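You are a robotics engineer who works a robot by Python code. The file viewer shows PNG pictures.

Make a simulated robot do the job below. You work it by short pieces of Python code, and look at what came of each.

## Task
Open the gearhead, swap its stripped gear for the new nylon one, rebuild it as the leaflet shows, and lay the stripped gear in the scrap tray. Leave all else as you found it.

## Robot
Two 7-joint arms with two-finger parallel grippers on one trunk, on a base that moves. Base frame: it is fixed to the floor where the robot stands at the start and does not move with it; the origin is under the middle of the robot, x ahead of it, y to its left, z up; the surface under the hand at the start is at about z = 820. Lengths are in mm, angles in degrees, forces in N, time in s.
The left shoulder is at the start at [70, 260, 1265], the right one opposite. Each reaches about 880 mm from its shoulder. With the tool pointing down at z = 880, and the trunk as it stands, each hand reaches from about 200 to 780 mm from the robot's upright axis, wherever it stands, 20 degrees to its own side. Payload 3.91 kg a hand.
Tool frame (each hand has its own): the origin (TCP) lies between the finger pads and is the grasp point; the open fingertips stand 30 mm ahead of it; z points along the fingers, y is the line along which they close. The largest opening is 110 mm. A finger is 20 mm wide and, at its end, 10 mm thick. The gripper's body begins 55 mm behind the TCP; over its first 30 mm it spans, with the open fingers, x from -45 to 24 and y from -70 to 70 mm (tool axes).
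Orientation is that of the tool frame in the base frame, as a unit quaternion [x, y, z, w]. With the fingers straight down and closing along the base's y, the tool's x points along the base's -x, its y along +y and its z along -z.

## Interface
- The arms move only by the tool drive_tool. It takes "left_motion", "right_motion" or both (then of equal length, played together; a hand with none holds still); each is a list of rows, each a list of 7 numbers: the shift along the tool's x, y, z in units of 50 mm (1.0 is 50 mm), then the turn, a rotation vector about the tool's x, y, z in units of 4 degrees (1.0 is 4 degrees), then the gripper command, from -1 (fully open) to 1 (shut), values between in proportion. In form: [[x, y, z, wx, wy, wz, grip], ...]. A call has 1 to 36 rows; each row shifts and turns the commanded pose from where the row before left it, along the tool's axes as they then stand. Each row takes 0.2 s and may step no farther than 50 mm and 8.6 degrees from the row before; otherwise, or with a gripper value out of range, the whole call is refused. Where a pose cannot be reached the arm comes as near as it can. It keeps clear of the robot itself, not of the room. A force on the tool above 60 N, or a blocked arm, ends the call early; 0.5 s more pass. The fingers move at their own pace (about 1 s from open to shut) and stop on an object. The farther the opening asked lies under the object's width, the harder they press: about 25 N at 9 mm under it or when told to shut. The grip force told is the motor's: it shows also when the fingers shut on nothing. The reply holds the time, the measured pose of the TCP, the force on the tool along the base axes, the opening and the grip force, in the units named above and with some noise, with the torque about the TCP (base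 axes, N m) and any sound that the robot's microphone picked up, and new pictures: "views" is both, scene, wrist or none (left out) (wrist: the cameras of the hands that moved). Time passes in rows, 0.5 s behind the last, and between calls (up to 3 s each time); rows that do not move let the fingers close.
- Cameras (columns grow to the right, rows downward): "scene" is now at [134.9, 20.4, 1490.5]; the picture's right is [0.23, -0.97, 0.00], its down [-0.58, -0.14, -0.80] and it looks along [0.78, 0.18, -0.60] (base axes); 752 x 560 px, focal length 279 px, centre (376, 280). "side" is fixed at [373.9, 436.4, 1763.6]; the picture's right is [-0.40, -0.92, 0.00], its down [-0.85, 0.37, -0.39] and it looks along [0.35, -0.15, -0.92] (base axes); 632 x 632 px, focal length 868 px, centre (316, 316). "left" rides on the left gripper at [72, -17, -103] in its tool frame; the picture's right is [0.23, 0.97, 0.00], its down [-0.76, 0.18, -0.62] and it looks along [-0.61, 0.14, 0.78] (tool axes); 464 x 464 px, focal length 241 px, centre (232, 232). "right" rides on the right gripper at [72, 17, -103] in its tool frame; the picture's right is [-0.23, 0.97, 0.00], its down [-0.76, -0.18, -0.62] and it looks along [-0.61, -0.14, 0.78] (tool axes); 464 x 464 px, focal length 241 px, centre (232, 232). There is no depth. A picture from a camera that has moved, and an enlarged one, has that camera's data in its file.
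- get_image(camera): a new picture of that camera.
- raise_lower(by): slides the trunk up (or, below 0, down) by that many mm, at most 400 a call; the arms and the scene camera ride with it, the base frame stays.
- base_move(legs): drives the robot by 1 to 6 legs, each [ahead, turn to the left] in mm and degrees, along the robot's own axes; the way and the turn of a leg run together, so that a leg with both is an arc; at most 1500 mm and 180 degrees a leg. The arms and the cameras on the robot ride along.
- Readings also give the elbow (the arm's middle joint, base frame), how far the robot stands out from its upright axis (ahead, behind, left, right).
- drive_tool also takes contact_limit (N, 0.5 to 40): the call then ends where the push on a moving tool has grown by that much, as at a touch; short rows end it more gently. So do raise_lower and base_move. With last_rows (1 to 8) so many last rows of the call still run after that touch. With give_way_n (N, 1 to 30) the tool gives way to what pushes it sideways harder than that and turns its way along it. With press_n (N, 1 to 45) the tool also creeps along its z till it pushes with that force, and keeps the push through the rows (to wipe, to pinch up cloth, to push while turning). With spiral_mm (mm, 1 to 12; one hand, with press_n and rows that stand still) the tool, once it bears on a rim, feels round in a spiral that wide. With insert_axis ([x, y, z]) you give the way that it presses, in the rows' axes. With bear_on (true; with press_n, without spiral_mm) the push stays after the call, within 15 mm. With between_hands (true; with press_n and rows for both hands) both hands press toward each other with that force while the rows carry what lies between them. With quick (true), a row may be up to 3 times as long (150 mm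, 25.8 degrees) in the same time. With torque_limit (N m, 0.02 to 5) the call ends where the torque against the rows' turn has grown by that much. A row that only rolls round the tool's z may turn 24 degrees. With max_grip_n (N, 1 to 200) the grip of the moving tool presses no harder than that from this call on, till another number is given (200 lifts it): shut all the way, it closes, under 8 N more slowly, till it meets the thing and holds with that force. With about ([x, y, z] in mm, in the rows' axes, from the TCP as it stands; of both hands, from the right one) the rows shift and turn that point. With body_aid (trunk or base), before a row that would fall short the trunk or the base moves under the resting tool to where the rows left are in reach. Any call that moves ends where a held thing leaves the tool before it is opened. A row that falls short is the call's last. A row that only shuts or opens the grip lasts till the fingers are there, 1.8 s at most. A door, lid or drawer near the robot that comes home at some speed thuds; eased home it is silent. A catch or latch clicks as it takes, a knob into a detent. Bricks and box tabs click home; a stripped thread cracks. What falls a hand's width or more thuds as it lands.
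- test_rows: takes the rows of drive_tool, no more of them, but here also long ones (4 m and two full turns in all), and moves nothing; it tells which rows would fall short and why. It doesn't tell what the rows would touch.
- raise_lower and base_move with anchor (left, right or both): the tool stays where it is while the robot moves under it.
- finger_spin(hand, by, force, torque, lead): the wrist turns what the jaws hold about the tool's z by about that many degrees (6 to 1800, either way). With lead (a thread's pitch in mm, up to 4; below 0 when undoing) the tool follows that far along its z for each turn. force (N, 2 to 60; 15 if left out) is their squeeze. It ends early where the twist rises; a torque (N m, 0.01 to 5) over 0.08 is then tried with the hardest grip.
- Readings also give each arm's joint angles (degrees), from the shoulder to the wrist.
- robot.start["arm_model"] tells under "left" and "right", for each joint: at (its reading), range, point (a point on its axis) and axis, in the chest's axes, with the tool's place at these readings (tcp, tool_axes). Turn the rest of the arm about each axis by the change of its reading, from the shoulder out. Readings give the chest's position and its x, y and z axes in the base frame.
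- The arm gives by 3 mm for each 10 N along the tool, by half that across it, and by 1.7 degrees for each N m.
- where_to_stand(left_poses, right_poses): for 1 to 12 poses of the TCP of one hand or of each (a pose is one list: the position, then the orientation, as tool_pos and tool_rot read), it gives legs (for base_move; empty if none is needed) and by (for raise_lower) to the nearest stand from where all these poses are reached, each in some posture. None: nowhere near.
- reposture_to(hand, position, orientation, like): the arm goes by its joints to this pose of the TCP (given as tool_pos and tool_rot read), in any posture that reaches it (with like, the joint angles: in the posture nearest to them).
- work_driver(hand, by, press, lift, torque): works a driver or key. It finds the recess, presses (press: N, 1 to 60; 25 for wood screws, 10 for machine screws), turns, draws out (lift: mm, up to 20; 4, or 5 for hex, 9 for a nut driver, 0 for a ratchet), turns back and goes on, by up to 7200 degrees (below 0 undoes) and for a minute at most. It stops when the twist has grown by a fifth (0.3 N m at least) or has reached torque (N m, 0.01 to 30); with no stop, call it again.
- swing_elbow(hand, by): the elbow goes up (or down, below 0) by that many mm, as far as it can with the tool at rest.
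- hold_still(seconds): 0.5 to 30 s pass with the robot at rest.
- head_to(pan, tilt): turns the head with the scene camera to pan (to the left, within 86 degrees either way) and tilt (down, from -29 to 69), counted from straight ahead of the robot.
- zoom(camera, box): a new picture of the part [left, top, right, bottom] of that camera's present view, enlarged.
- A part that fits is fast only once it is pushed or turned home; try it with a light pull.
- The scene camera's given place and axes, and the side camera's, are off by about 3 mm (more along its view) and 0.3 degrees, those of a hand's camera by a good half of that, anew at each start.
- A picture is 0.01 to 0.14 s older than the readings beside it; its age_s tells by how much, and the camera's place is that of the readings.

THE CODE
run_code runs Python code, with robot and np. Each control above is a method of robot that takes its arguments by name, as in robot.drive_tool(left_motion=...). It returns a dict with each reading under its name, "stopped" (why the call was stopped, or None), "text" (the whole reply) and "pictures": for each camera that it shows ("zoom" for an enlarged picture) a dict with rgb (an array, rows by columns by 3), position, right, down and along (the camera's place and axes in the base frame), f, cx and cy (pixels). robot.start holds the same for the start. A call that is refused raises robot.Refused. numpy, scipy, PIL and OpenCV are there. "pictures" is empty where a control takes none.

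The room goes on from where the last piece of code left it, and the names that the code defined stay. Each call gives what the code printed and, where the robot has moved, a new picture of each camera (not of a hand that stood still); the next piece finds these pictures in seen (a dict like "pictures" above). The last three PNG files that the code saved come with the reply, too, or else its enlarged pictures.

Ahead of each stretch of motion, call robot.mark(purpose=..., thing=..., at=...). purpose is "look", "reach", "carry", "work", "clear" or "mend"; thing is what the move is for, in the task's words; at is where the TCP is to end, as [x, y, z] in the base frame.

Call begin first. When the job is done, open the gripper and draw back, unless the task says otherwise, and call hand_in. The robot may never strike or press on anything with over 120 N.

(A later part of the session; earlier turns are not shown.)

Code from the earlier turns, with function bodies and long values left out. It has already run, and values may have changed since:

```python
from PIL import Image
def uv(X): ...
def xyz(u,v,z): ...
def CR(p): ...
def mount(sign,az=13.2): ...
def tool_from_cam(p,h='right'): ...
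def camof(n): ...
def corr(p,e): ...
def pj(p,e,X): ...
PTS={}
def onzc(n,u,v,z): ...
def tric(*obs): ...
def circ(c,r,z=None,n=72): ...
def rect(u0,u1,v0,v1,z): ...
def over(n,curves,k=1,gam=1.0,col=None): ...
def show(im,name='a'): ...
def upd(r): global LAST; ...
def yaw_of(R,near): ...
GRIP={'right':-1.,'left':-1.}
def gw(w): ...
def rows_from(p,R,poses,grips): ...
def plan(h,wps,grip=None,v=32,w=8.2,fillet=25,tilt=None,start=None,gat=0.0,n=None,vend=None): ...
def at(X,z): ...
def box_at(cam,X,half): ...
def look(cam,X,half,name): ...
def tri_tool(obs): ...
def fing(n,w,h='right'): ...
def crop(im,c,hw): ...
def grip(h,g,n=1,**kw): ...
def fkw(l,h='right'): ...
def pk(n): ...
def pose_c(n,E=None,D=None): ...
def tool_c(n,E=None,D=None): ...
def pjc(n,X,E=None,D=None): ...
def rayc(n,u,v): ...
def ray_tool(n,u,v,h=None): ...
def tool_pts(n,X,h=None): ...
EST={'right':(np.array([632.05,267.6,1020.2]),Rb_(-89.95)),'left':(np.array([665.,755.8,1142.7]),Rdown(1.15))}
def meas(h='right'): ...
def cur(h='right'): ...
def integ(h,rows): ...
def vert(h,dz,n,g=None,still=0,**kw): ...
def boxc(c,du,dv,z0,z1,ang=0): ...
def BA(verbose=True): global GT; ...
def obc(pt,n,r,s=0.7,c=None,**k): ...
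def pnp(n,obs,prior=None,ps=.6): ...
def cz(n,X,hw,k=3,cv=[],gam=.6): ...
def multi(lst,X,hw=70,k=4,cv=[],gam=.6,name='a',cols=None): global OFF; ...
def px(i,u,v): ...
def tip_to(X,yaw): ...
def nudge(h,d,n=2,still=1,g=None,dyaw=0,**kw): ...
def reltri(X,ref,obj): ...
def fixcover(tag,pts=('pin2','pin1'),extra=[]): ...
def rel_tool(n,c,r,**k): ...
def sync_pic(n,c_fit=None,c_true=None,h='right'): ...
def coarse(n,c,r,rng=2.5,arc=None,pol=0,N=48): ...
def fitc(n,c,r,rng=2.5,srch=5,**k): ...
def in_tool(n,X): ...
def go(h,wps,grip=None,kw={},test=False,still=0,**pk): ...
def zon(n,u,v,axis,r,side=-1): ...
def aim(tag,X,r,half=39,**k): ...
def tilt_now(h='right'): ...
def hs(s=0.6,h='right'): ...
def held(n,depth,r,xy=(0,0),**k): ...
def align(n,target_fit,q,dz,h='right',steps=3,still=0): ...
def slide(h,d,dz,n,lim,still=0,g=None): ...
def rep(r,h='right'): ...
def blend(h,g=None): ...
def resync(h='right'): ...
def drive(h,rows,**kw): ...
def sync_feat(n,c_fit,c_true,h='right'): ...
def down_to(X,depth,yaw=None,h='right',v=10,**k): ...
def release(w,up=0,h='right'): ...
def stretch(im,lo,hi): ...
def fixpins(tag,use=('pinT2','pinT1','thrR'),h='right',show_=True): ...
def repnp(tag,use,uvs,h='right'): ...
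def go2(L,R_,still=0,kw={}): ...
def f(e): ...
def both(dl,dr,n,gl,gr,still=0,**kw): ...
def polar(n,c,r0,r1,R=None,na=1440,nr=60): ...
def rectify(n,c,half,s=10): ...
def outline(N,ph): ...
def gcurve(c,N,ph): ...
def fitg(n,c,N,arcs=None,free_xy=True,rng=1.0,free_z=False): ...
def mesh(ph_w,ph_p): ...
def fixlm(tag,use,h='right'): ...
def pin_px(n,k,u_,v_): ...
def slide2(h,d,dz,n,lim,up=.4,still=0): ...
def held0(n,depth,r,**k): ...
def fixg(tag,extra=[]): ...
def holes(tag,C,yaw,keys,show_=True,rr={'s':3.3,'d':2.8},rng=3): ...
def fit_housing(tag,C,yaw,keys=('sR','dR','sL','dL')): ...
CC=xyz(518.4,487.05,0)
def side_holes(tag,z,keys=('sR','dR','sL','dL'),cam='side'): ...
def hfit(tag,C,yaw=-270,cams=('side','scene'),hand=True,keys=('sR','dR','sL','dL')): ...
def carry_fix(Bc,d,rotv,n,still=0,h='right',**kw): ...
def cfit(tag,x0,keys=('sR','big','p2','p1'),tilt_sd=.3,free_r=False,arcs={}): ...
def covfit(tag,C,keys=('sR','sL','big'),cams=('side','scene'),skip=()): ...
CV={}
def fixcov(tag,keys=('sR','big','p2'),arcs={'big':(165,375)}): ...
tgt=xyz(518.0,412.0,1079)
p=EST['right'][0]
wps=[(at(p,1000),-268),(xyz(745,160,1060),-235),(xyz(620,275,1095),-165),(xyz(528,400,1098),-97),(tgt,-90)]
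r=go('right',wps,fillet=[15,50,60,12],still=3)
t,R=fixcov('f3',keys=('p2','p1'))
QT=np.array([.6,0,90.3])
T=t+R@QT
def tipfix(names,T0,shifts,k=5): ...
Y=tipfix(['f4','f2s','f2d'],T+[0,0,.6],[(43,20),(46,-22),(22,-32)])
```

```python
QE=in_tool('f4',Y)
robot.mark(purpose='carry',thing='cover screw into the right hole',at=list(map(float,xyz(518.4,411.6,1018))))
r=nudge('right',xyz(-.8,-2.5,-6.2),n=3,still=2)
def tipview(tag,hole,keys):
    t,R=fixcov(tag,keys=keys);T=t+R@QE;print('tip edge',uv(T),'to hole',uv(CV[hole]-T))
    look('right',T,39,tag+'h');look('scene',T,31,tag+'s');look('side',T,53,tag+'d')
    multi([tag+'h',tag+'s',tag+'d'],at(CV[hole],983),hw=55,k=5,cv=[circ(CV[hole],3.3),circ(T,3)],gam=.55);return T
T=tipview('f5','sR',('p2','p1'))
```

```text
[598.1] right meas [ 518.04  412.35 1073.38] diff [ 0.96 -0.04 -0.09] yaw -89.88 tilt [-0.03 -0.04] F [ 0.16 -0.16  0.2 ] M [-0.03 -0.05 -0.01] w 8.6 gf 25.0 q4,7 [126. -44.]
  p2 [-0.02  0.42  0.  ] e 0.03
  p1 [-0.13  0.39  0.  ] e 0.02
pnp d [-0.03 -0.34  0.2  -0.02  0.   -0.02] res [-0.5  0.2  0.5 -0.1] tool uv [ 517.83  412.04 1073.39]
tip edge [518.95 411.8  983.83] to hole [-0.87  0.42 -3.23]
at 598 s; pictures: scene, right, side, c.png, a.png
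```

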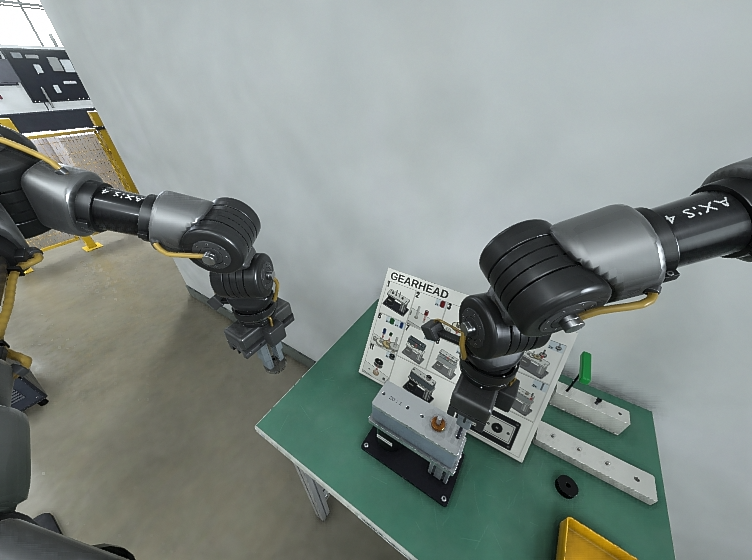

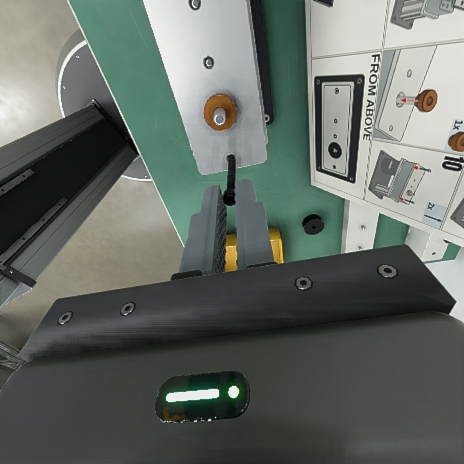

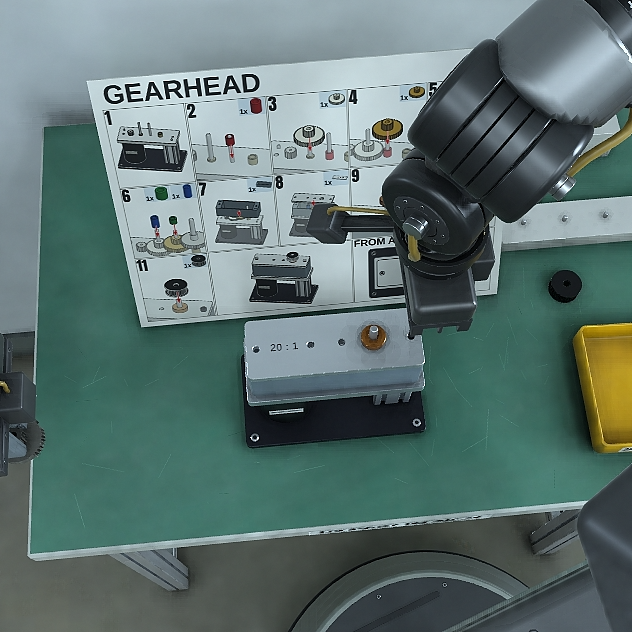

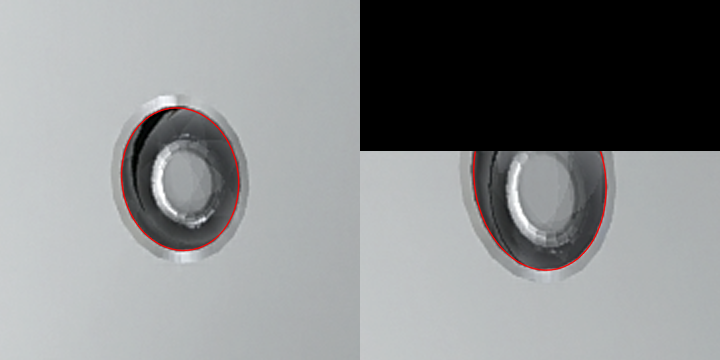

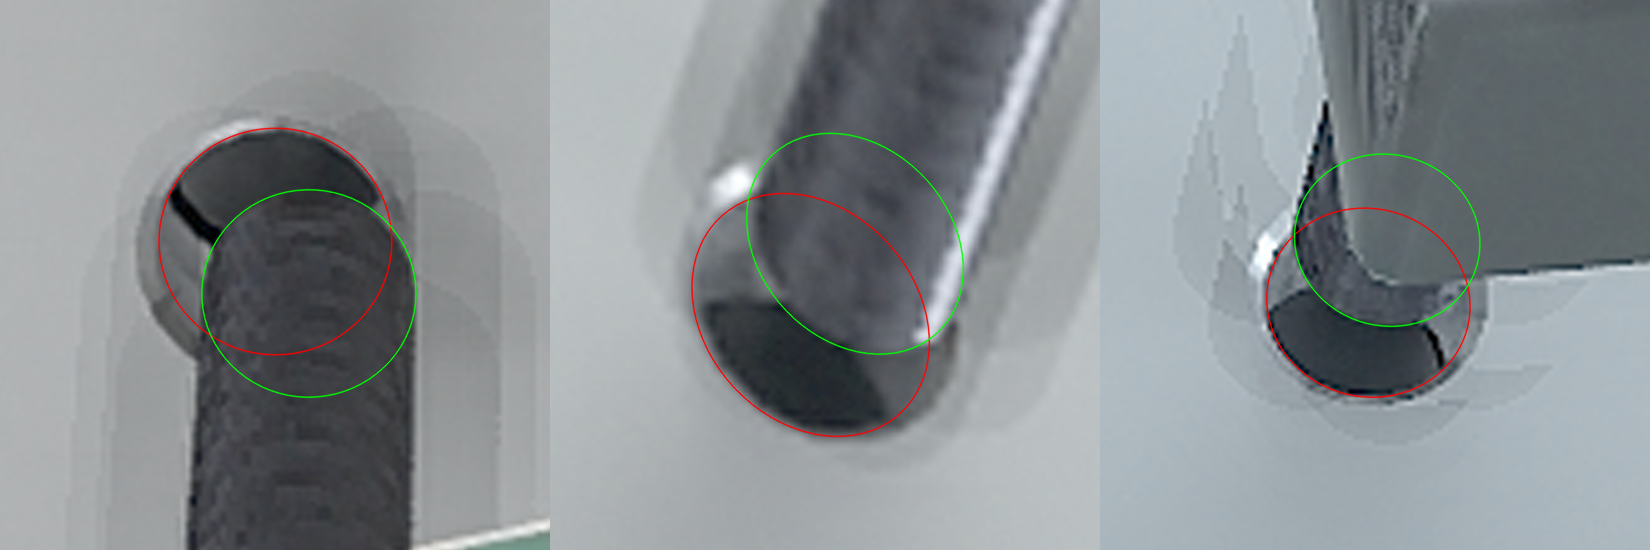

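```python
def feed(d0,d1,dz,n,lim):
    p,R=EST['right'];poses=[(p+d0+[0,0,-.3],R),(p+d0+[0,0,-1.2],R)]+[(p+d0+d1*(i+1)/n+[0,0,-1.2+(dz+1.2)*(i+1)/n],R) for i in range(n)]
    r=drive('right',rows_from(p,R,poses,[1.]*len(poses)),contact_limit=lim);rep(r);return r
r=feed(xyz(-.75,.35,0),xyz(1.3,-.95,0),-61,17,5)
look('scene',at(CV['sR'],988),31,'f6s');show(over('f6s',[],1,.7),'b')
```

```text
[602.6] right meas [ 518.16  410.9  1016.83] diff [0. 0. 0.] yaw -89.84 tilt [ 0.07 -0.04] F [-0.49  1.52  0.1 ] M [ 0.06  0.01 -0.03] w 8.6 gf 25.2 q4,7 [125. -45.]
   >> stopped in row 19 (right hand): the force on the tool changed by as much as was asked; the []
at 603 s; pictures: scene, right, side, b.png
```

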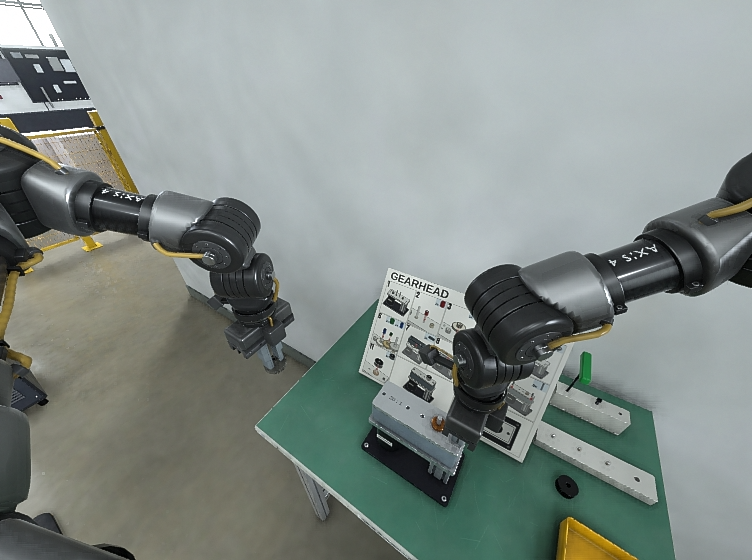

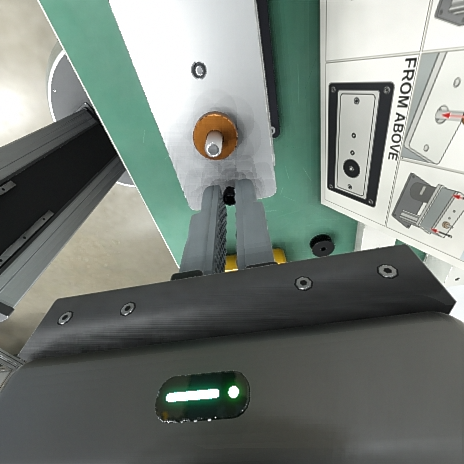

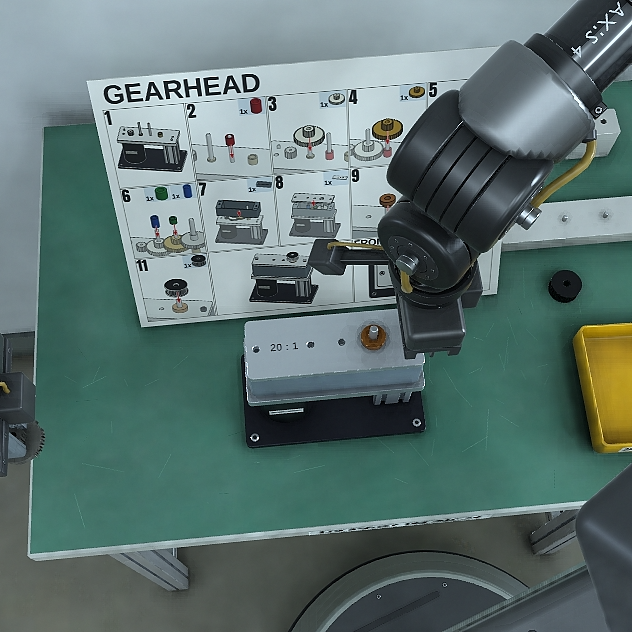

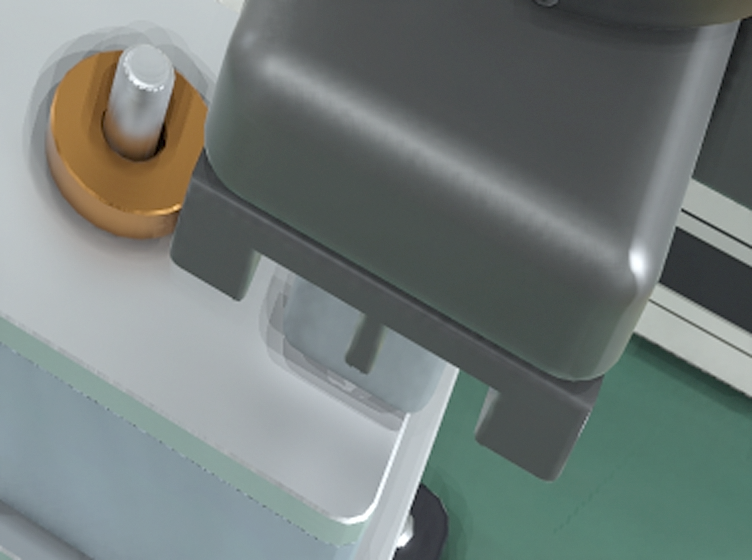

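```python
robot.mark(purpose='work',thing='right cover screw',at=list(map(float,xyz(518.5,412,1013))))
r=nudge('right',xyz(.1,.8,-.8),n=1,still=0)
r=upd(robot.finger_spin(hand='right',by=1260,lead=1.0));resync();rep(r);print(r['text'])
```

```text
[603.1] right meas [ 518.19  410.91 1016.78] diff [-0.07 -0.79  0.75] yaw -89.84 tilt [ 0.07 -0.03] F [-1.61  0.74  3.2 ] M [0.04 0.02 0.01] w 8.6 gf 25.3 q4,7 [125. -45.]
[667.4] right meas [ 519.14  412.15 1012.43] diff [0. 0. 0.] yaw -271.00 tilt [0.36 0.39] F [-0.47  0.79  0.  ] M [-0.    0.01  0.01] w 15.9 gf 0.0 q4,7 [124. 134.]
   >>  ['fingers rolled: 1260.0', 'strokes: 8']
clock: 667.4
left_tool_pos: [662.5, 604.8, 1039.6]
left_tool_rot: [0.808, 0.59, 0.001, -0.002]
left_force: [-0.8, -0.3, -1.1]
left_mean force: [-0.05, -0.02, 0.04]
left_moment: [-0.02, -0.01, 0.03]
left_width: 14.0
left_grip_force: 24.9
left_joint angles: [119.4, 43.4, -125.1, 125.9, -66.8, 9.0, 59.0]
left_elbow: [556.9, 799.1, 1394.3]
right_tool_pos: [621.0, 233.2, 1012.7]
right_tool_rot: [-0.581, 0.814, 0.004, -0.001]
right_force: [-0.2, 0.9, 0.0]
right_mean force: [0.01, 0.0, 0.23]
right_moment: [0.0, 0.01, 0.01]
right_width: 15.9
right_grip_force: 0.0
right_joint angles: [95.8, 9.7, -94.0, 123.7, -83.8, 3.3, 134.1]
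right_elbow: [689.1, 6.7, 1300.7]
trunk travel left (down, up): [-775.0, 165.0]
robot x, y, heading: [234.2, 290.5, 1.2]
stands out: [516.0, 284.0, 581.0, 362.0]
chest position: [234.4, 289.6, 1264.9]
chest axes: [[0.9998, 0.0211, -0.0002], [-0.0211, 0.9998, -0.0002], [0.0002, 0.0002, 1.0]]
head pan, tilt: [13.3, 36.8]
fingers rolled: 1260.0
strokes: 8
at 667 s; pictures: scene, right, side
```

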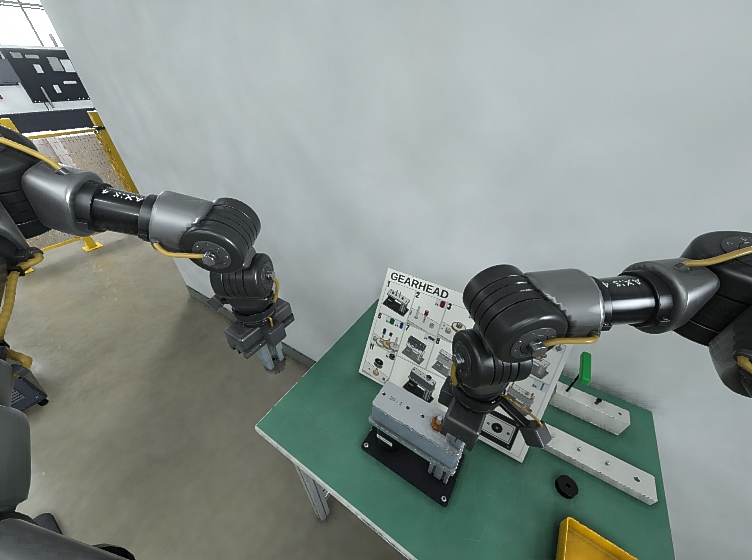

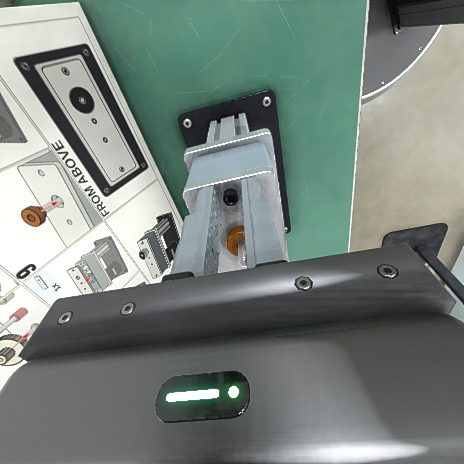

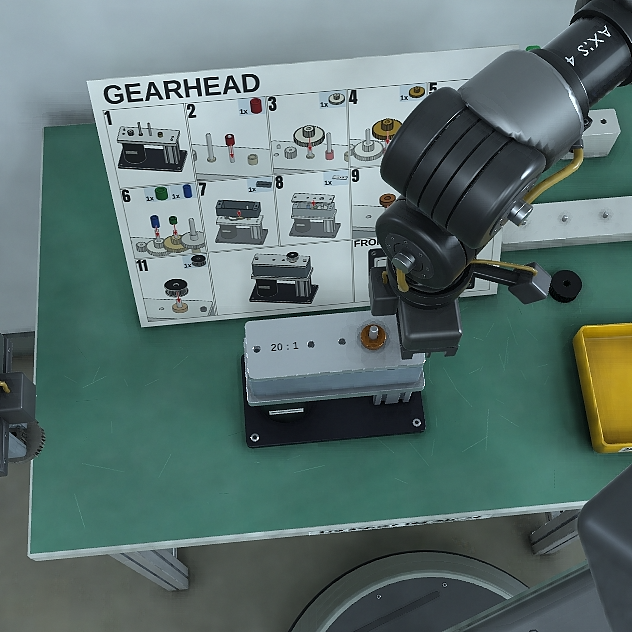

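```python
X=xyz(518.5,412.05,988.3);look('right',X,39,'f7')
q,cu=held0('f7',24.7,4.85,rng=2.5,arc=[(225,315),(45,135)])
show(over('f7',[cu],2,.6),'a')
```

```text
held at depth 24.7 [ 0.43  0.18 24.7 ] r 4.70 e 0.03
   on y=0: [-0.33  0.   26.01] scale 1.0101
at 667 s; pictures: a.png
```

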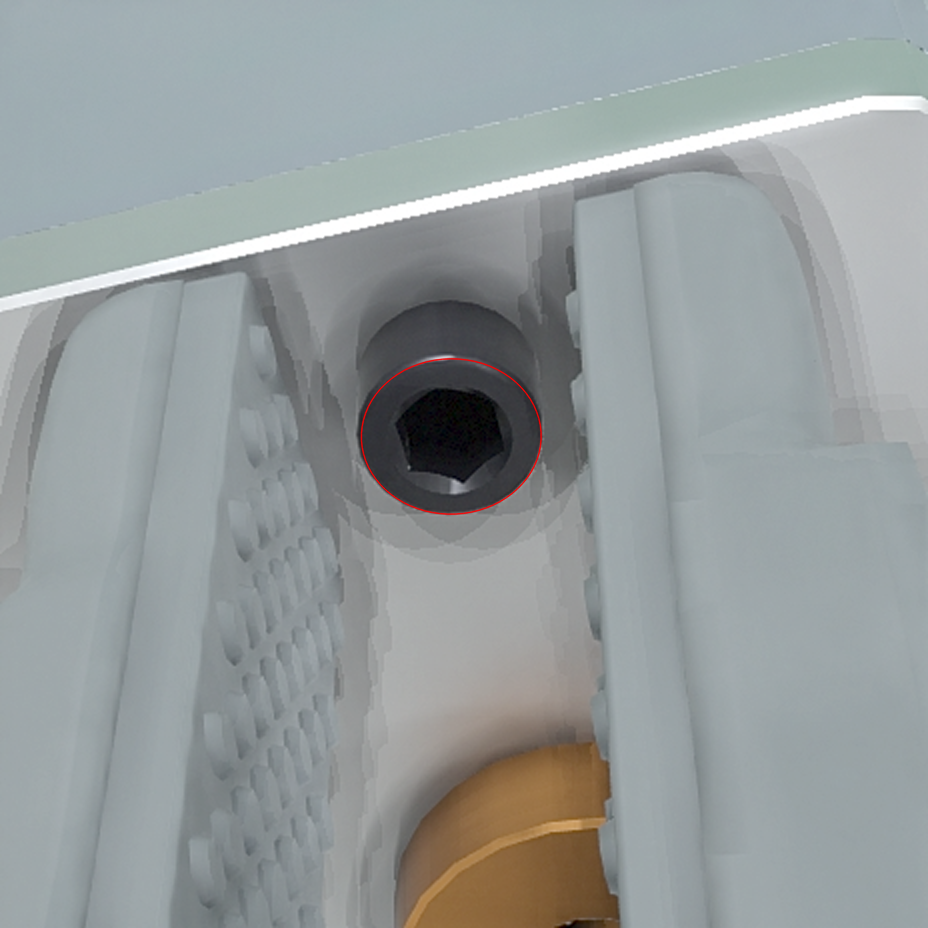

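```python
SP=xyz(818.6,166.3,913)
robot.mark(purpose='reach',thing='second cover screw',at=list(map(float,SP)))
p=EST['right'][0];off=xyz(1.5,2,0);GRIP['right']=gw(17)
wps=[(at(p,1045),-271),(xyz(650,235,1030),-270),(xyz(790,165,995),-270),(at(SP+off,965),-270),(at(SP+off,930),-270)]
r=go('right',wps,grip=gw(22),gat=.2,fillet=[14,60,30,15],still=3)
look('side',at(CC,975),110,'f8');look('scene',at(CV['sR'],985),31,'f8s')
c,r_,e=aim('f9',at(SP,890),4.7,rng=4);show(over('f9',[circ(c,r_),circ(at(c,871),3)],2,.6),'b')
Image.fromarray(np.hstack([np.pad(over('f8s',[circ(PTS['scrR'],4.6)],1,.8),((0,72),(0,0),(0,0))),over('f8',[],1,.8)])).save('a.png')
```

```text
[671.5] right meas [820.34 168.95 929.5 ] diff [ 0.05  0.13 -0.1 ] yaw -269.93 tilt [0.29 0.05] F [ 0.76 -0.39  0.  ] M [-0.02 -0.04  0.03] w 21.8 gf 0.0 q4,7 [76. 58.]
f9 fit-model uv [-0.94 -0.19  0.  ] r 4.83 e 0.03 in tool [ 2.35  2.91 39.8 ]
at 672 s; pictures: scene, right, side, b.png, a.png
```

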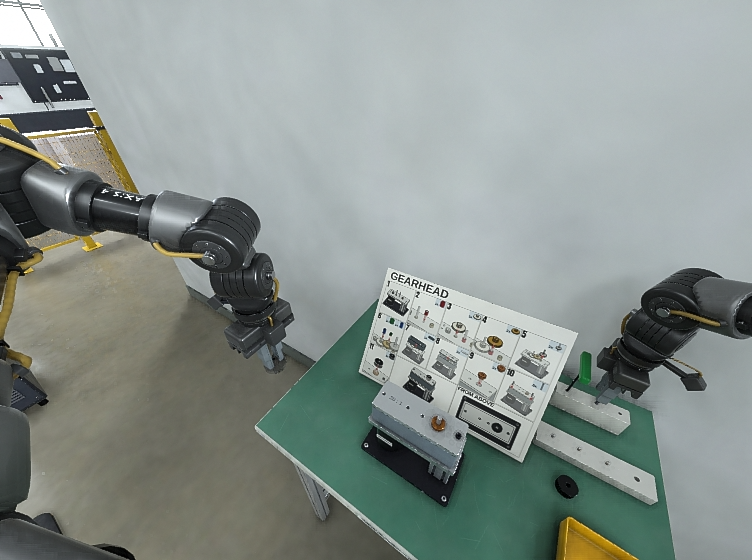

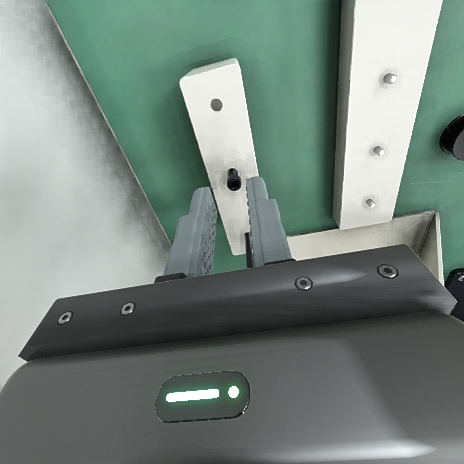

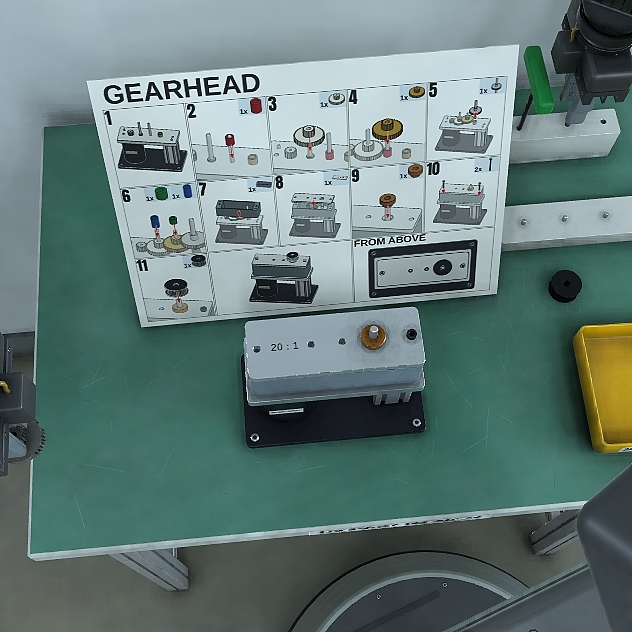

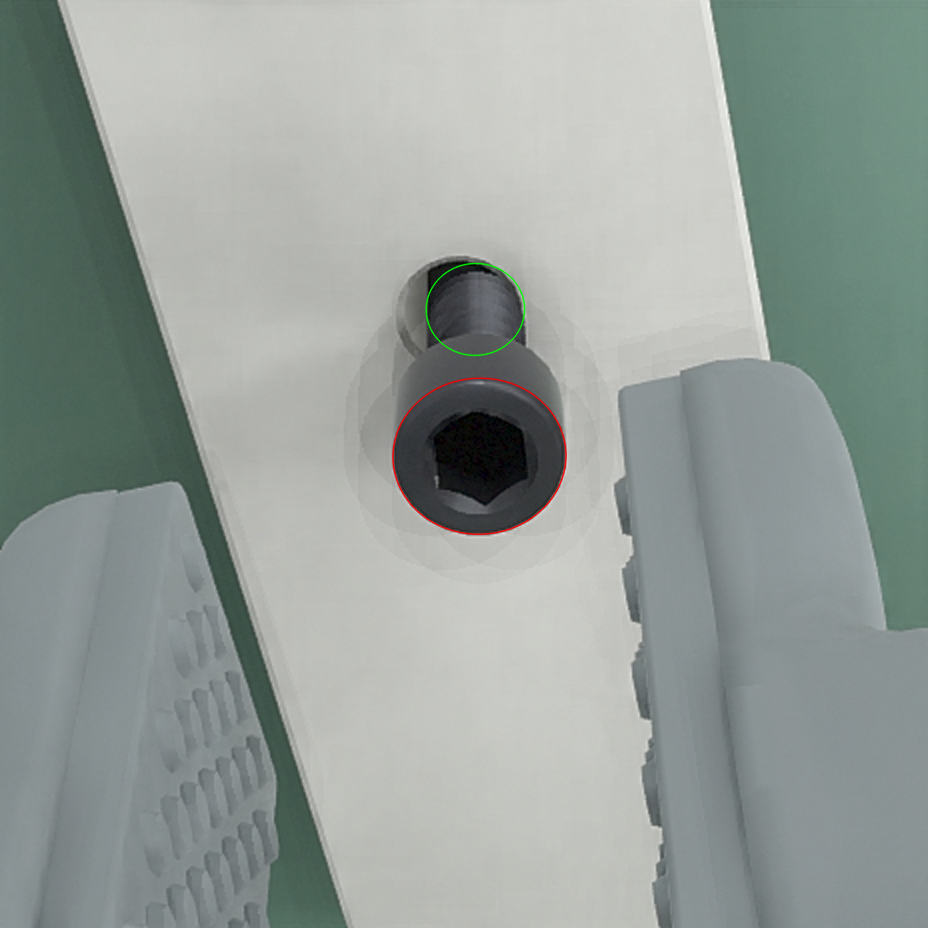

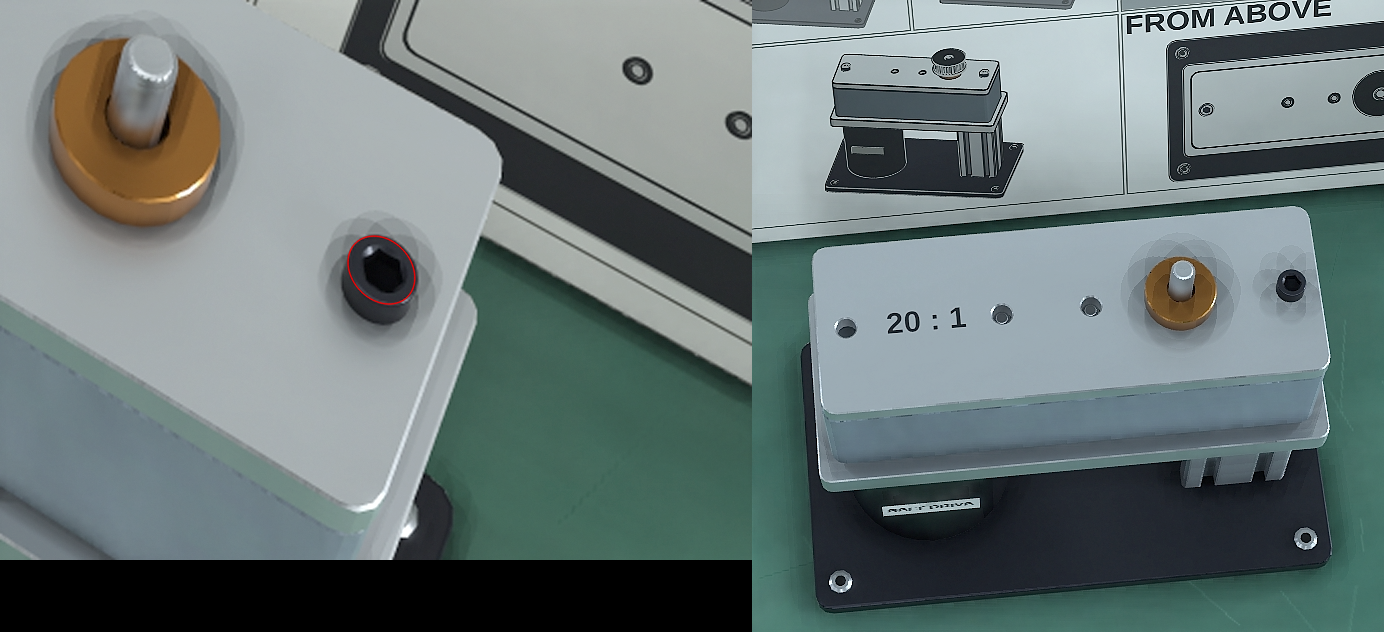

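```python
for k in ('sL','p1','p2'):
    c_,r_,e=fitc('f8',CV[k],3.3,pol=1,rng=1,fix_r=True,srch=3);print(k,uv(c_),uv(c_-CV[k]),e);CV[k]=c_
r=align('f9',c,[0,0,39.8],-15.4,steps=3)
r=grip('right',1.0,max_grip_n=200)
look('right',at(SP,885),39,'g1');q,cu=held0('g1',24.6,4.85,rng=2.5,arc=[(225,315),(45,135)])
show(over('g1',[cu],2,.6),'a')
```

```text
sL [518.85 561.82 980.6 ] [ 0.12 -0.58  0.  ] 0.08495580901539035
p1 [518.95 509.29 980.6 ] [ 0.44 -0.54  0.  ] 0.08685153562073222
p2 [518.93 479.31 980.6 ] [ 0.64 -0.5   0.  ] 0.08770203469811011
align uv [ -2.9   -2.35 -15.4 ]
[672.6] right meas [817.45 166.22 912.87] diff [ 0.05 -0.25 -1.34] yaw -269.86 tilt [0.22 0.14] F [-0.41  0.29 -0.5 ] M [0.03 0.04 0.02] w 21.8 gf 0.1 q4,7 [76. 59.]
[673.1] right meas [817.06 165.95 913.87] diff [-0.33 -0.52 -0.33] yaw -269.81 tilt [0.27 0.08] F [0.29 0.09 0.6 ] M [-0.01 -0.03  0.01] w 8.5 gf 25.3 q4,7 [76. 59.]
held at depth 24.6 [-0.9 -0.  24.6] r 4.88 e 0.03
   on y=0: [-0.9   0.   24.59] scale 0.9999
at 673 s; pictures: scene, right, side, a.png
```

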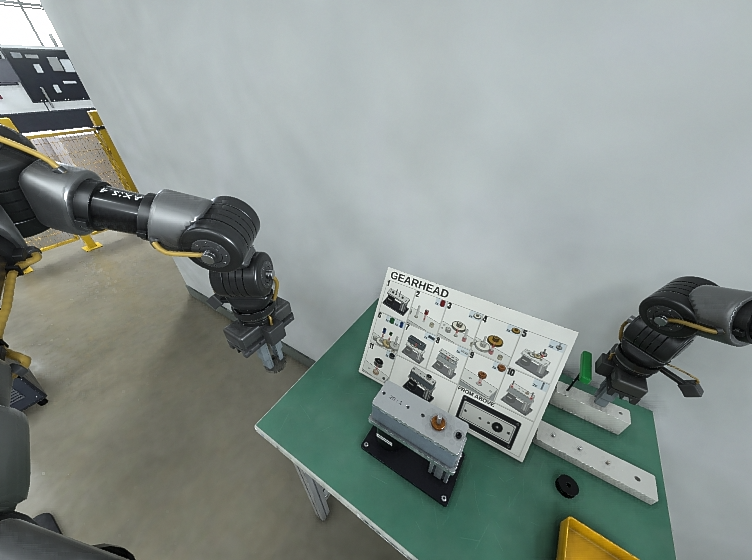

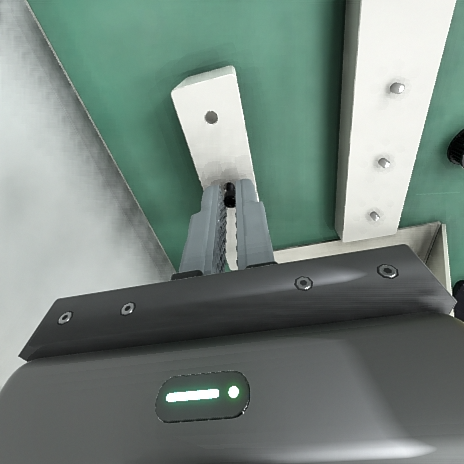

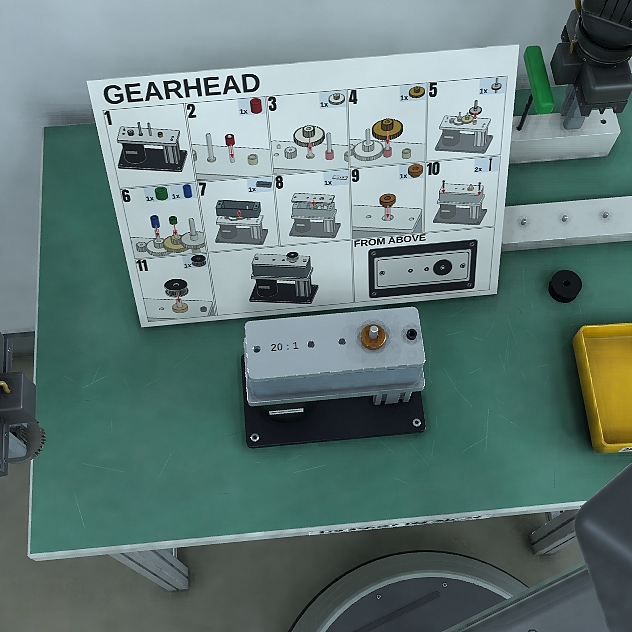

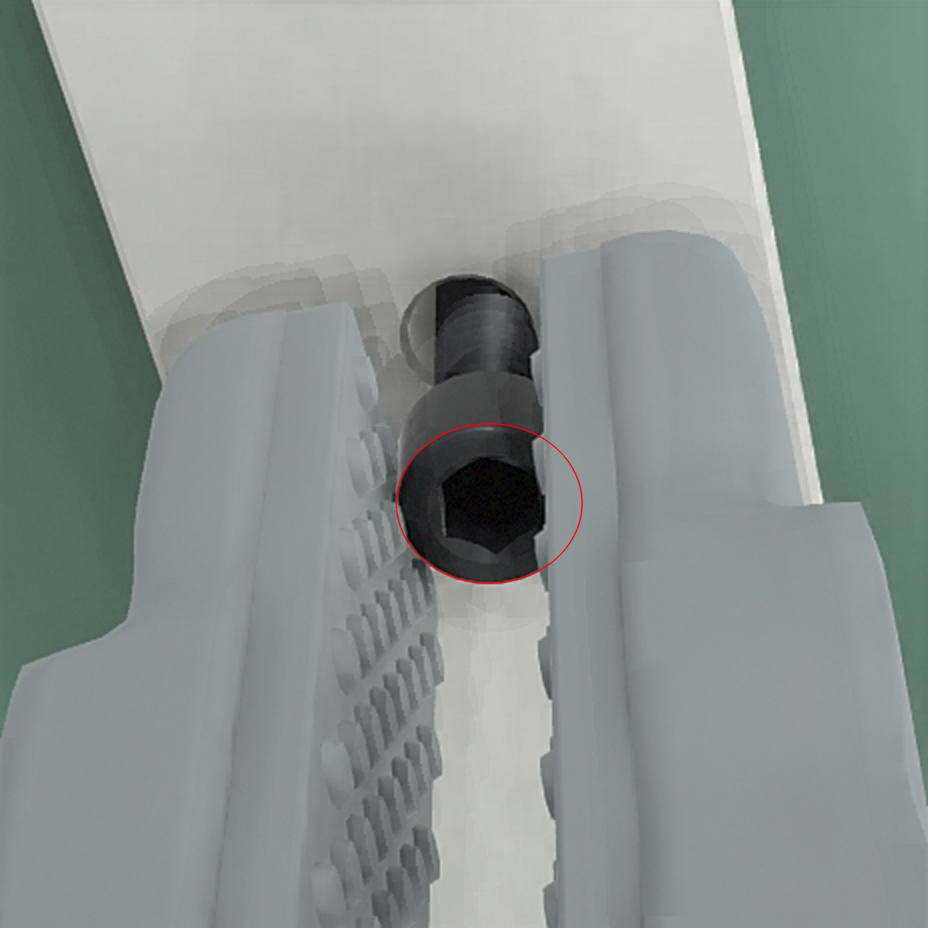

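```python
tgt=xyz(518.2,561.0,1079)
robot.mark(purpose='carry',thing='second cover screw',at=list(map(float,tgt)))
r=slide('right',xyz(.6,0,0),56,7,10)
assert not r['stopped']
p=EST['right'][0]
wps=[(at(p,1000),-268),(xyz(760,175,1055),-243),(xyz(640,280,1108),-188),(xyz(545,445,1120),-130),(xyz(520,553,1102),-95),(tgt,-90)]
r=go('right',wps,fillet=[15,40,60,50,12],still=3)
QE=np.array([-.9,0,89.6])
T=tipview('g2','sL',('sL',)) if False else None
T=tool_pts('g1',QE)[0]
look('right',at(CV['sL'],990),39,'g2h');look('scene',at(CV['sL'],990),31,'g2s');look('side',at(CV['sL'],990),53,'g2d')
T=tool_pts('g2h',QE)[0]
multi(['g2h','g2s','g2d'],at(CV['sL'],985),hw=55,k=5,cv=[circ(CV['sL'],3.3),circ(T,3)],gam=.55)
```

```text
[675.8] right meas [818.09 165.14 969.51] diff [ 0.09 -1.33 -0.69] yaw -269.91 tilt [0.24 0.05] F [ 0.66 -0.42  0.3 ] M [ 0.02 -0.03  0.  ] w 8.5 gf 24.8 q4,7 [79. 59.]
[681.4] right meas [ 517.66  560.12 1076.19] diff [-0.11 -0.18 -0.56] yaw -89.95 tilt [0.29 0.22] F [0.16 0.16 0.5 ] M [ 0.05 -0.02  0.  ] w 8.5 gf 24.7 q4,7 [ 96. -51.]
at 681 s; pictures: scene, right, side, a.png
```

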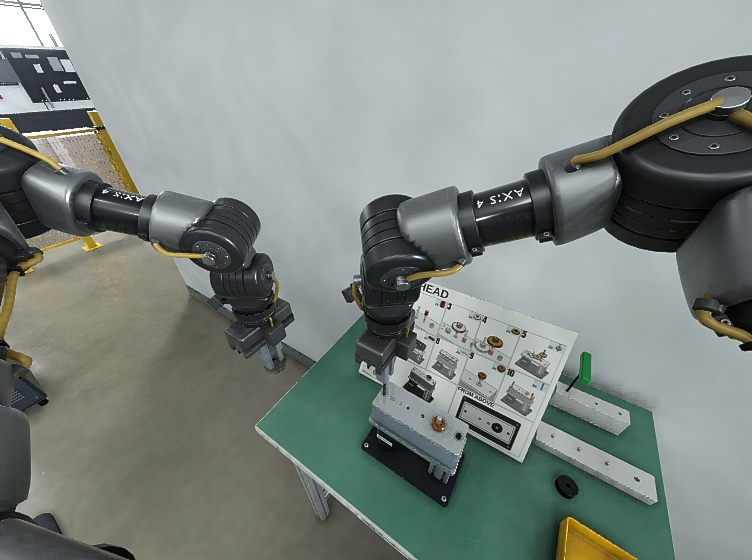

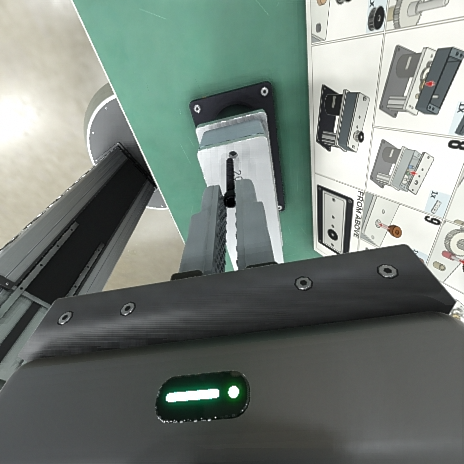

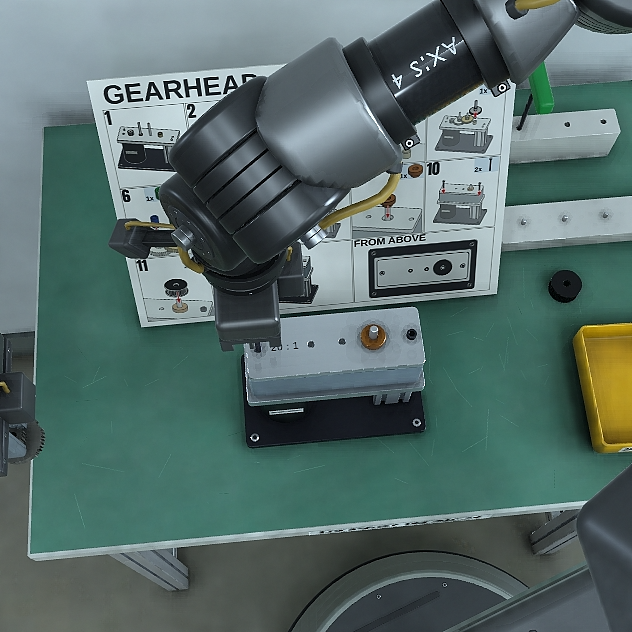

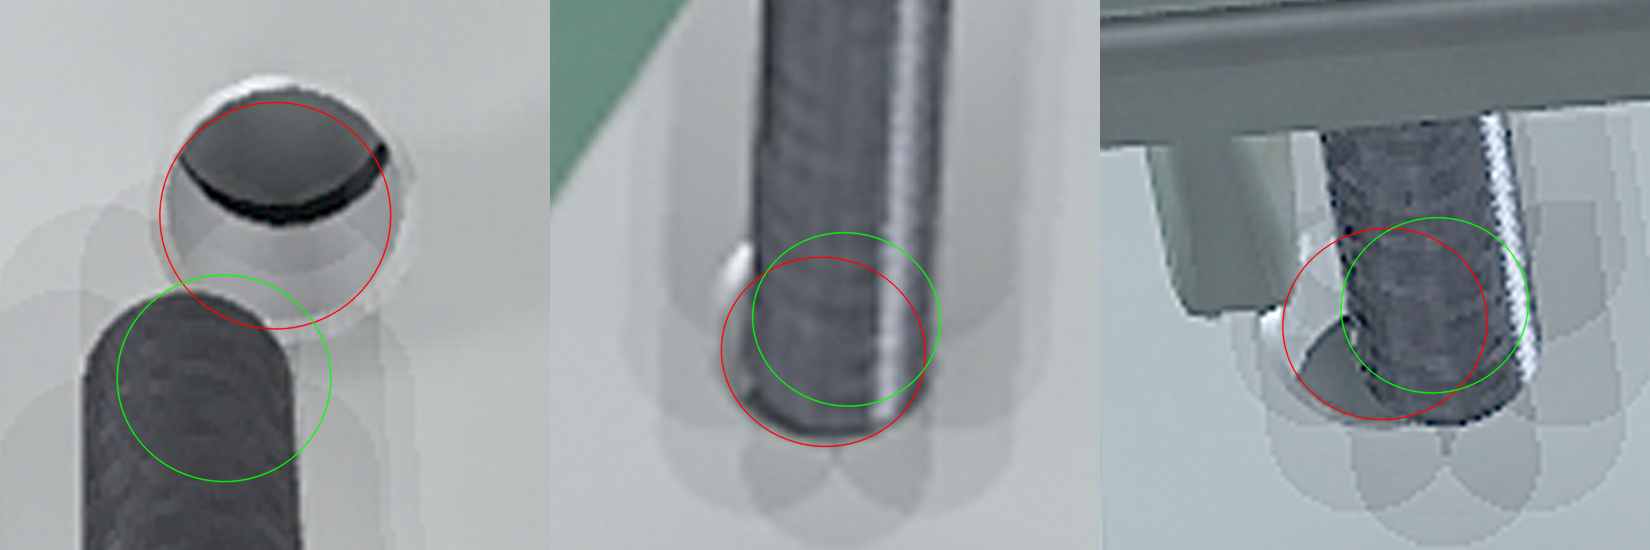

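```python
t,R=fixcov('g3',keys=('sL',),arcs={'sL':(170,400)})
T0=T.copy();q0=pjc('g2h',T0)
# hand pixel taken before the fix: rebuild it from the crop
n,u_,v_=px(0,188,395)
Y,e=tric((n,u_,v_),('g2s',*(pjc('g2s',T0)+np.array([-6,26])/5)),('g2d',*(pjc('g2d',T0)+np.array([10,32])/5)));print(uv(Y),e)
QE=in_tool('g2h',Y);print(QE);d=CV['sL']-Y;print(uv(d))
robot.mark(purpose='carry',thing='second cover screw into the left hole',at=list(map(float,xyz(518.5,563,1017))))
r=nudge('right',at(d,d[2]+3.2)*[.85,.85,1],n=3,still=2)
T=tipview('g4','sL',('sL',)) if False else None
look('right',at(CV['sL'],985),39,'g4h');look('scene',at(CV['sL'],985),31,'g4s');look('side',at(CV['sL'],985),53,'g4d')
T=tool_pts('g4h',QE)[0];print(uv(T))
multi(['g4h','g4s','g4d'],at(CV['sL'],983),hw=55,k=5,cv=[circ(CV['sL'],3.3),circ(T,3)],gam=.55)
```

```text
sL [0.36 0.34 0.  ] e 0.03
pnp d [-0.34 -0.25 -0.05  0.    0.03 -0.  ] res [-0.3  0.1] tool uv [ 517.03  560.23 1076.43]
[515.64 559.57 987.46] [0.07, 0.16, 0.1]
[-0.9  -0.97 88.98]
[ 3.2   2.25 -6.86]
[682.5] right meas [ 521.55  561.48 1073.79] diff [ 1.8  -0.66  1.01] yaw -89.97 tilt [0.28 0.24] F [-0.19 -0.38  0.4 ] M [-0.06  0.   -0.02] w 8.5 gf 25.3 q4,7 [ 95. -51.]
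[520.42 560.88 985.4 ]
at 683 s; pictures: scene, right, side, c.png, a.png
```

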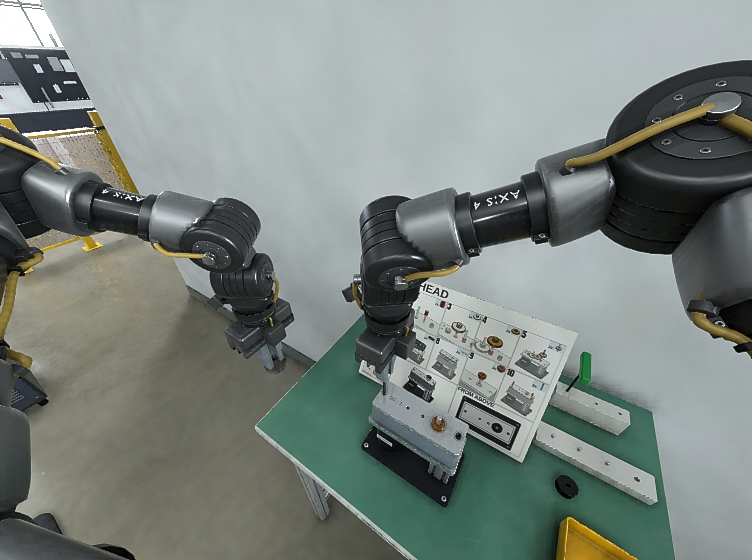

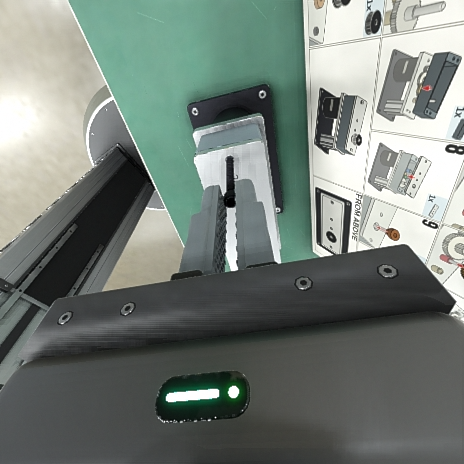

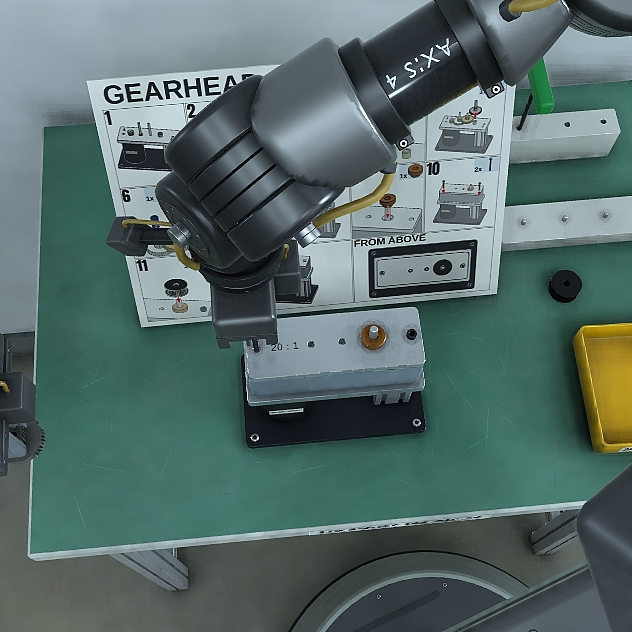

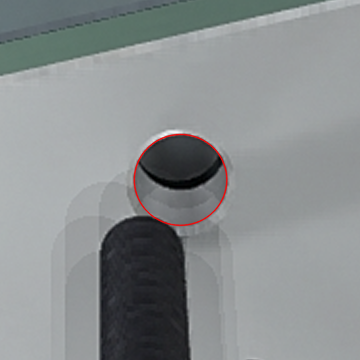

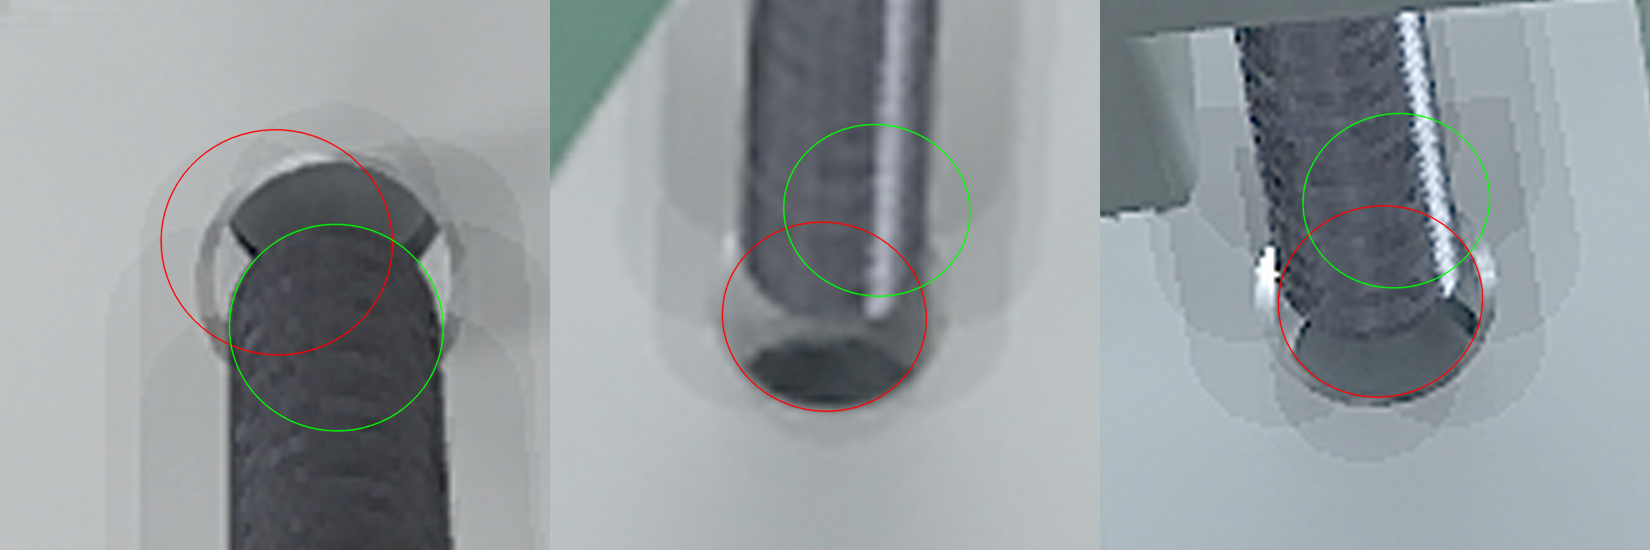

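```python
dd=reltri(CV['sL'],[(332,273),(824,314),(1378,303)],[(336,327),(834,234),(1366,253)])
d0=-at(dd,0)+xyz(-.1,.1,0)
# head is at tip + (1.35,-0.25): let the hand come over the thread on the way down
r=feed(d0,xyz(-1.5,.35,0),-61,17,5)
```

```text
rel [0.24 0.02 4.19] [0.05, 0.16, 0.11]
[687.2] right meas [ 519.38  562.15 1015.25] diff [0. 0. 0.] yaw -90.02 tilt [0.15 0.18] F [-0.95 -0.62  1.2 ] M [-0.02 -0.03  0.02] w 8.5 gf 25.4 q4,7 [ 95. -51.]
   >> stopped in row 19 (right hand): the force on the tool changed by as much as was asked; the []
at 687 s; pictures: scene, right, side
```

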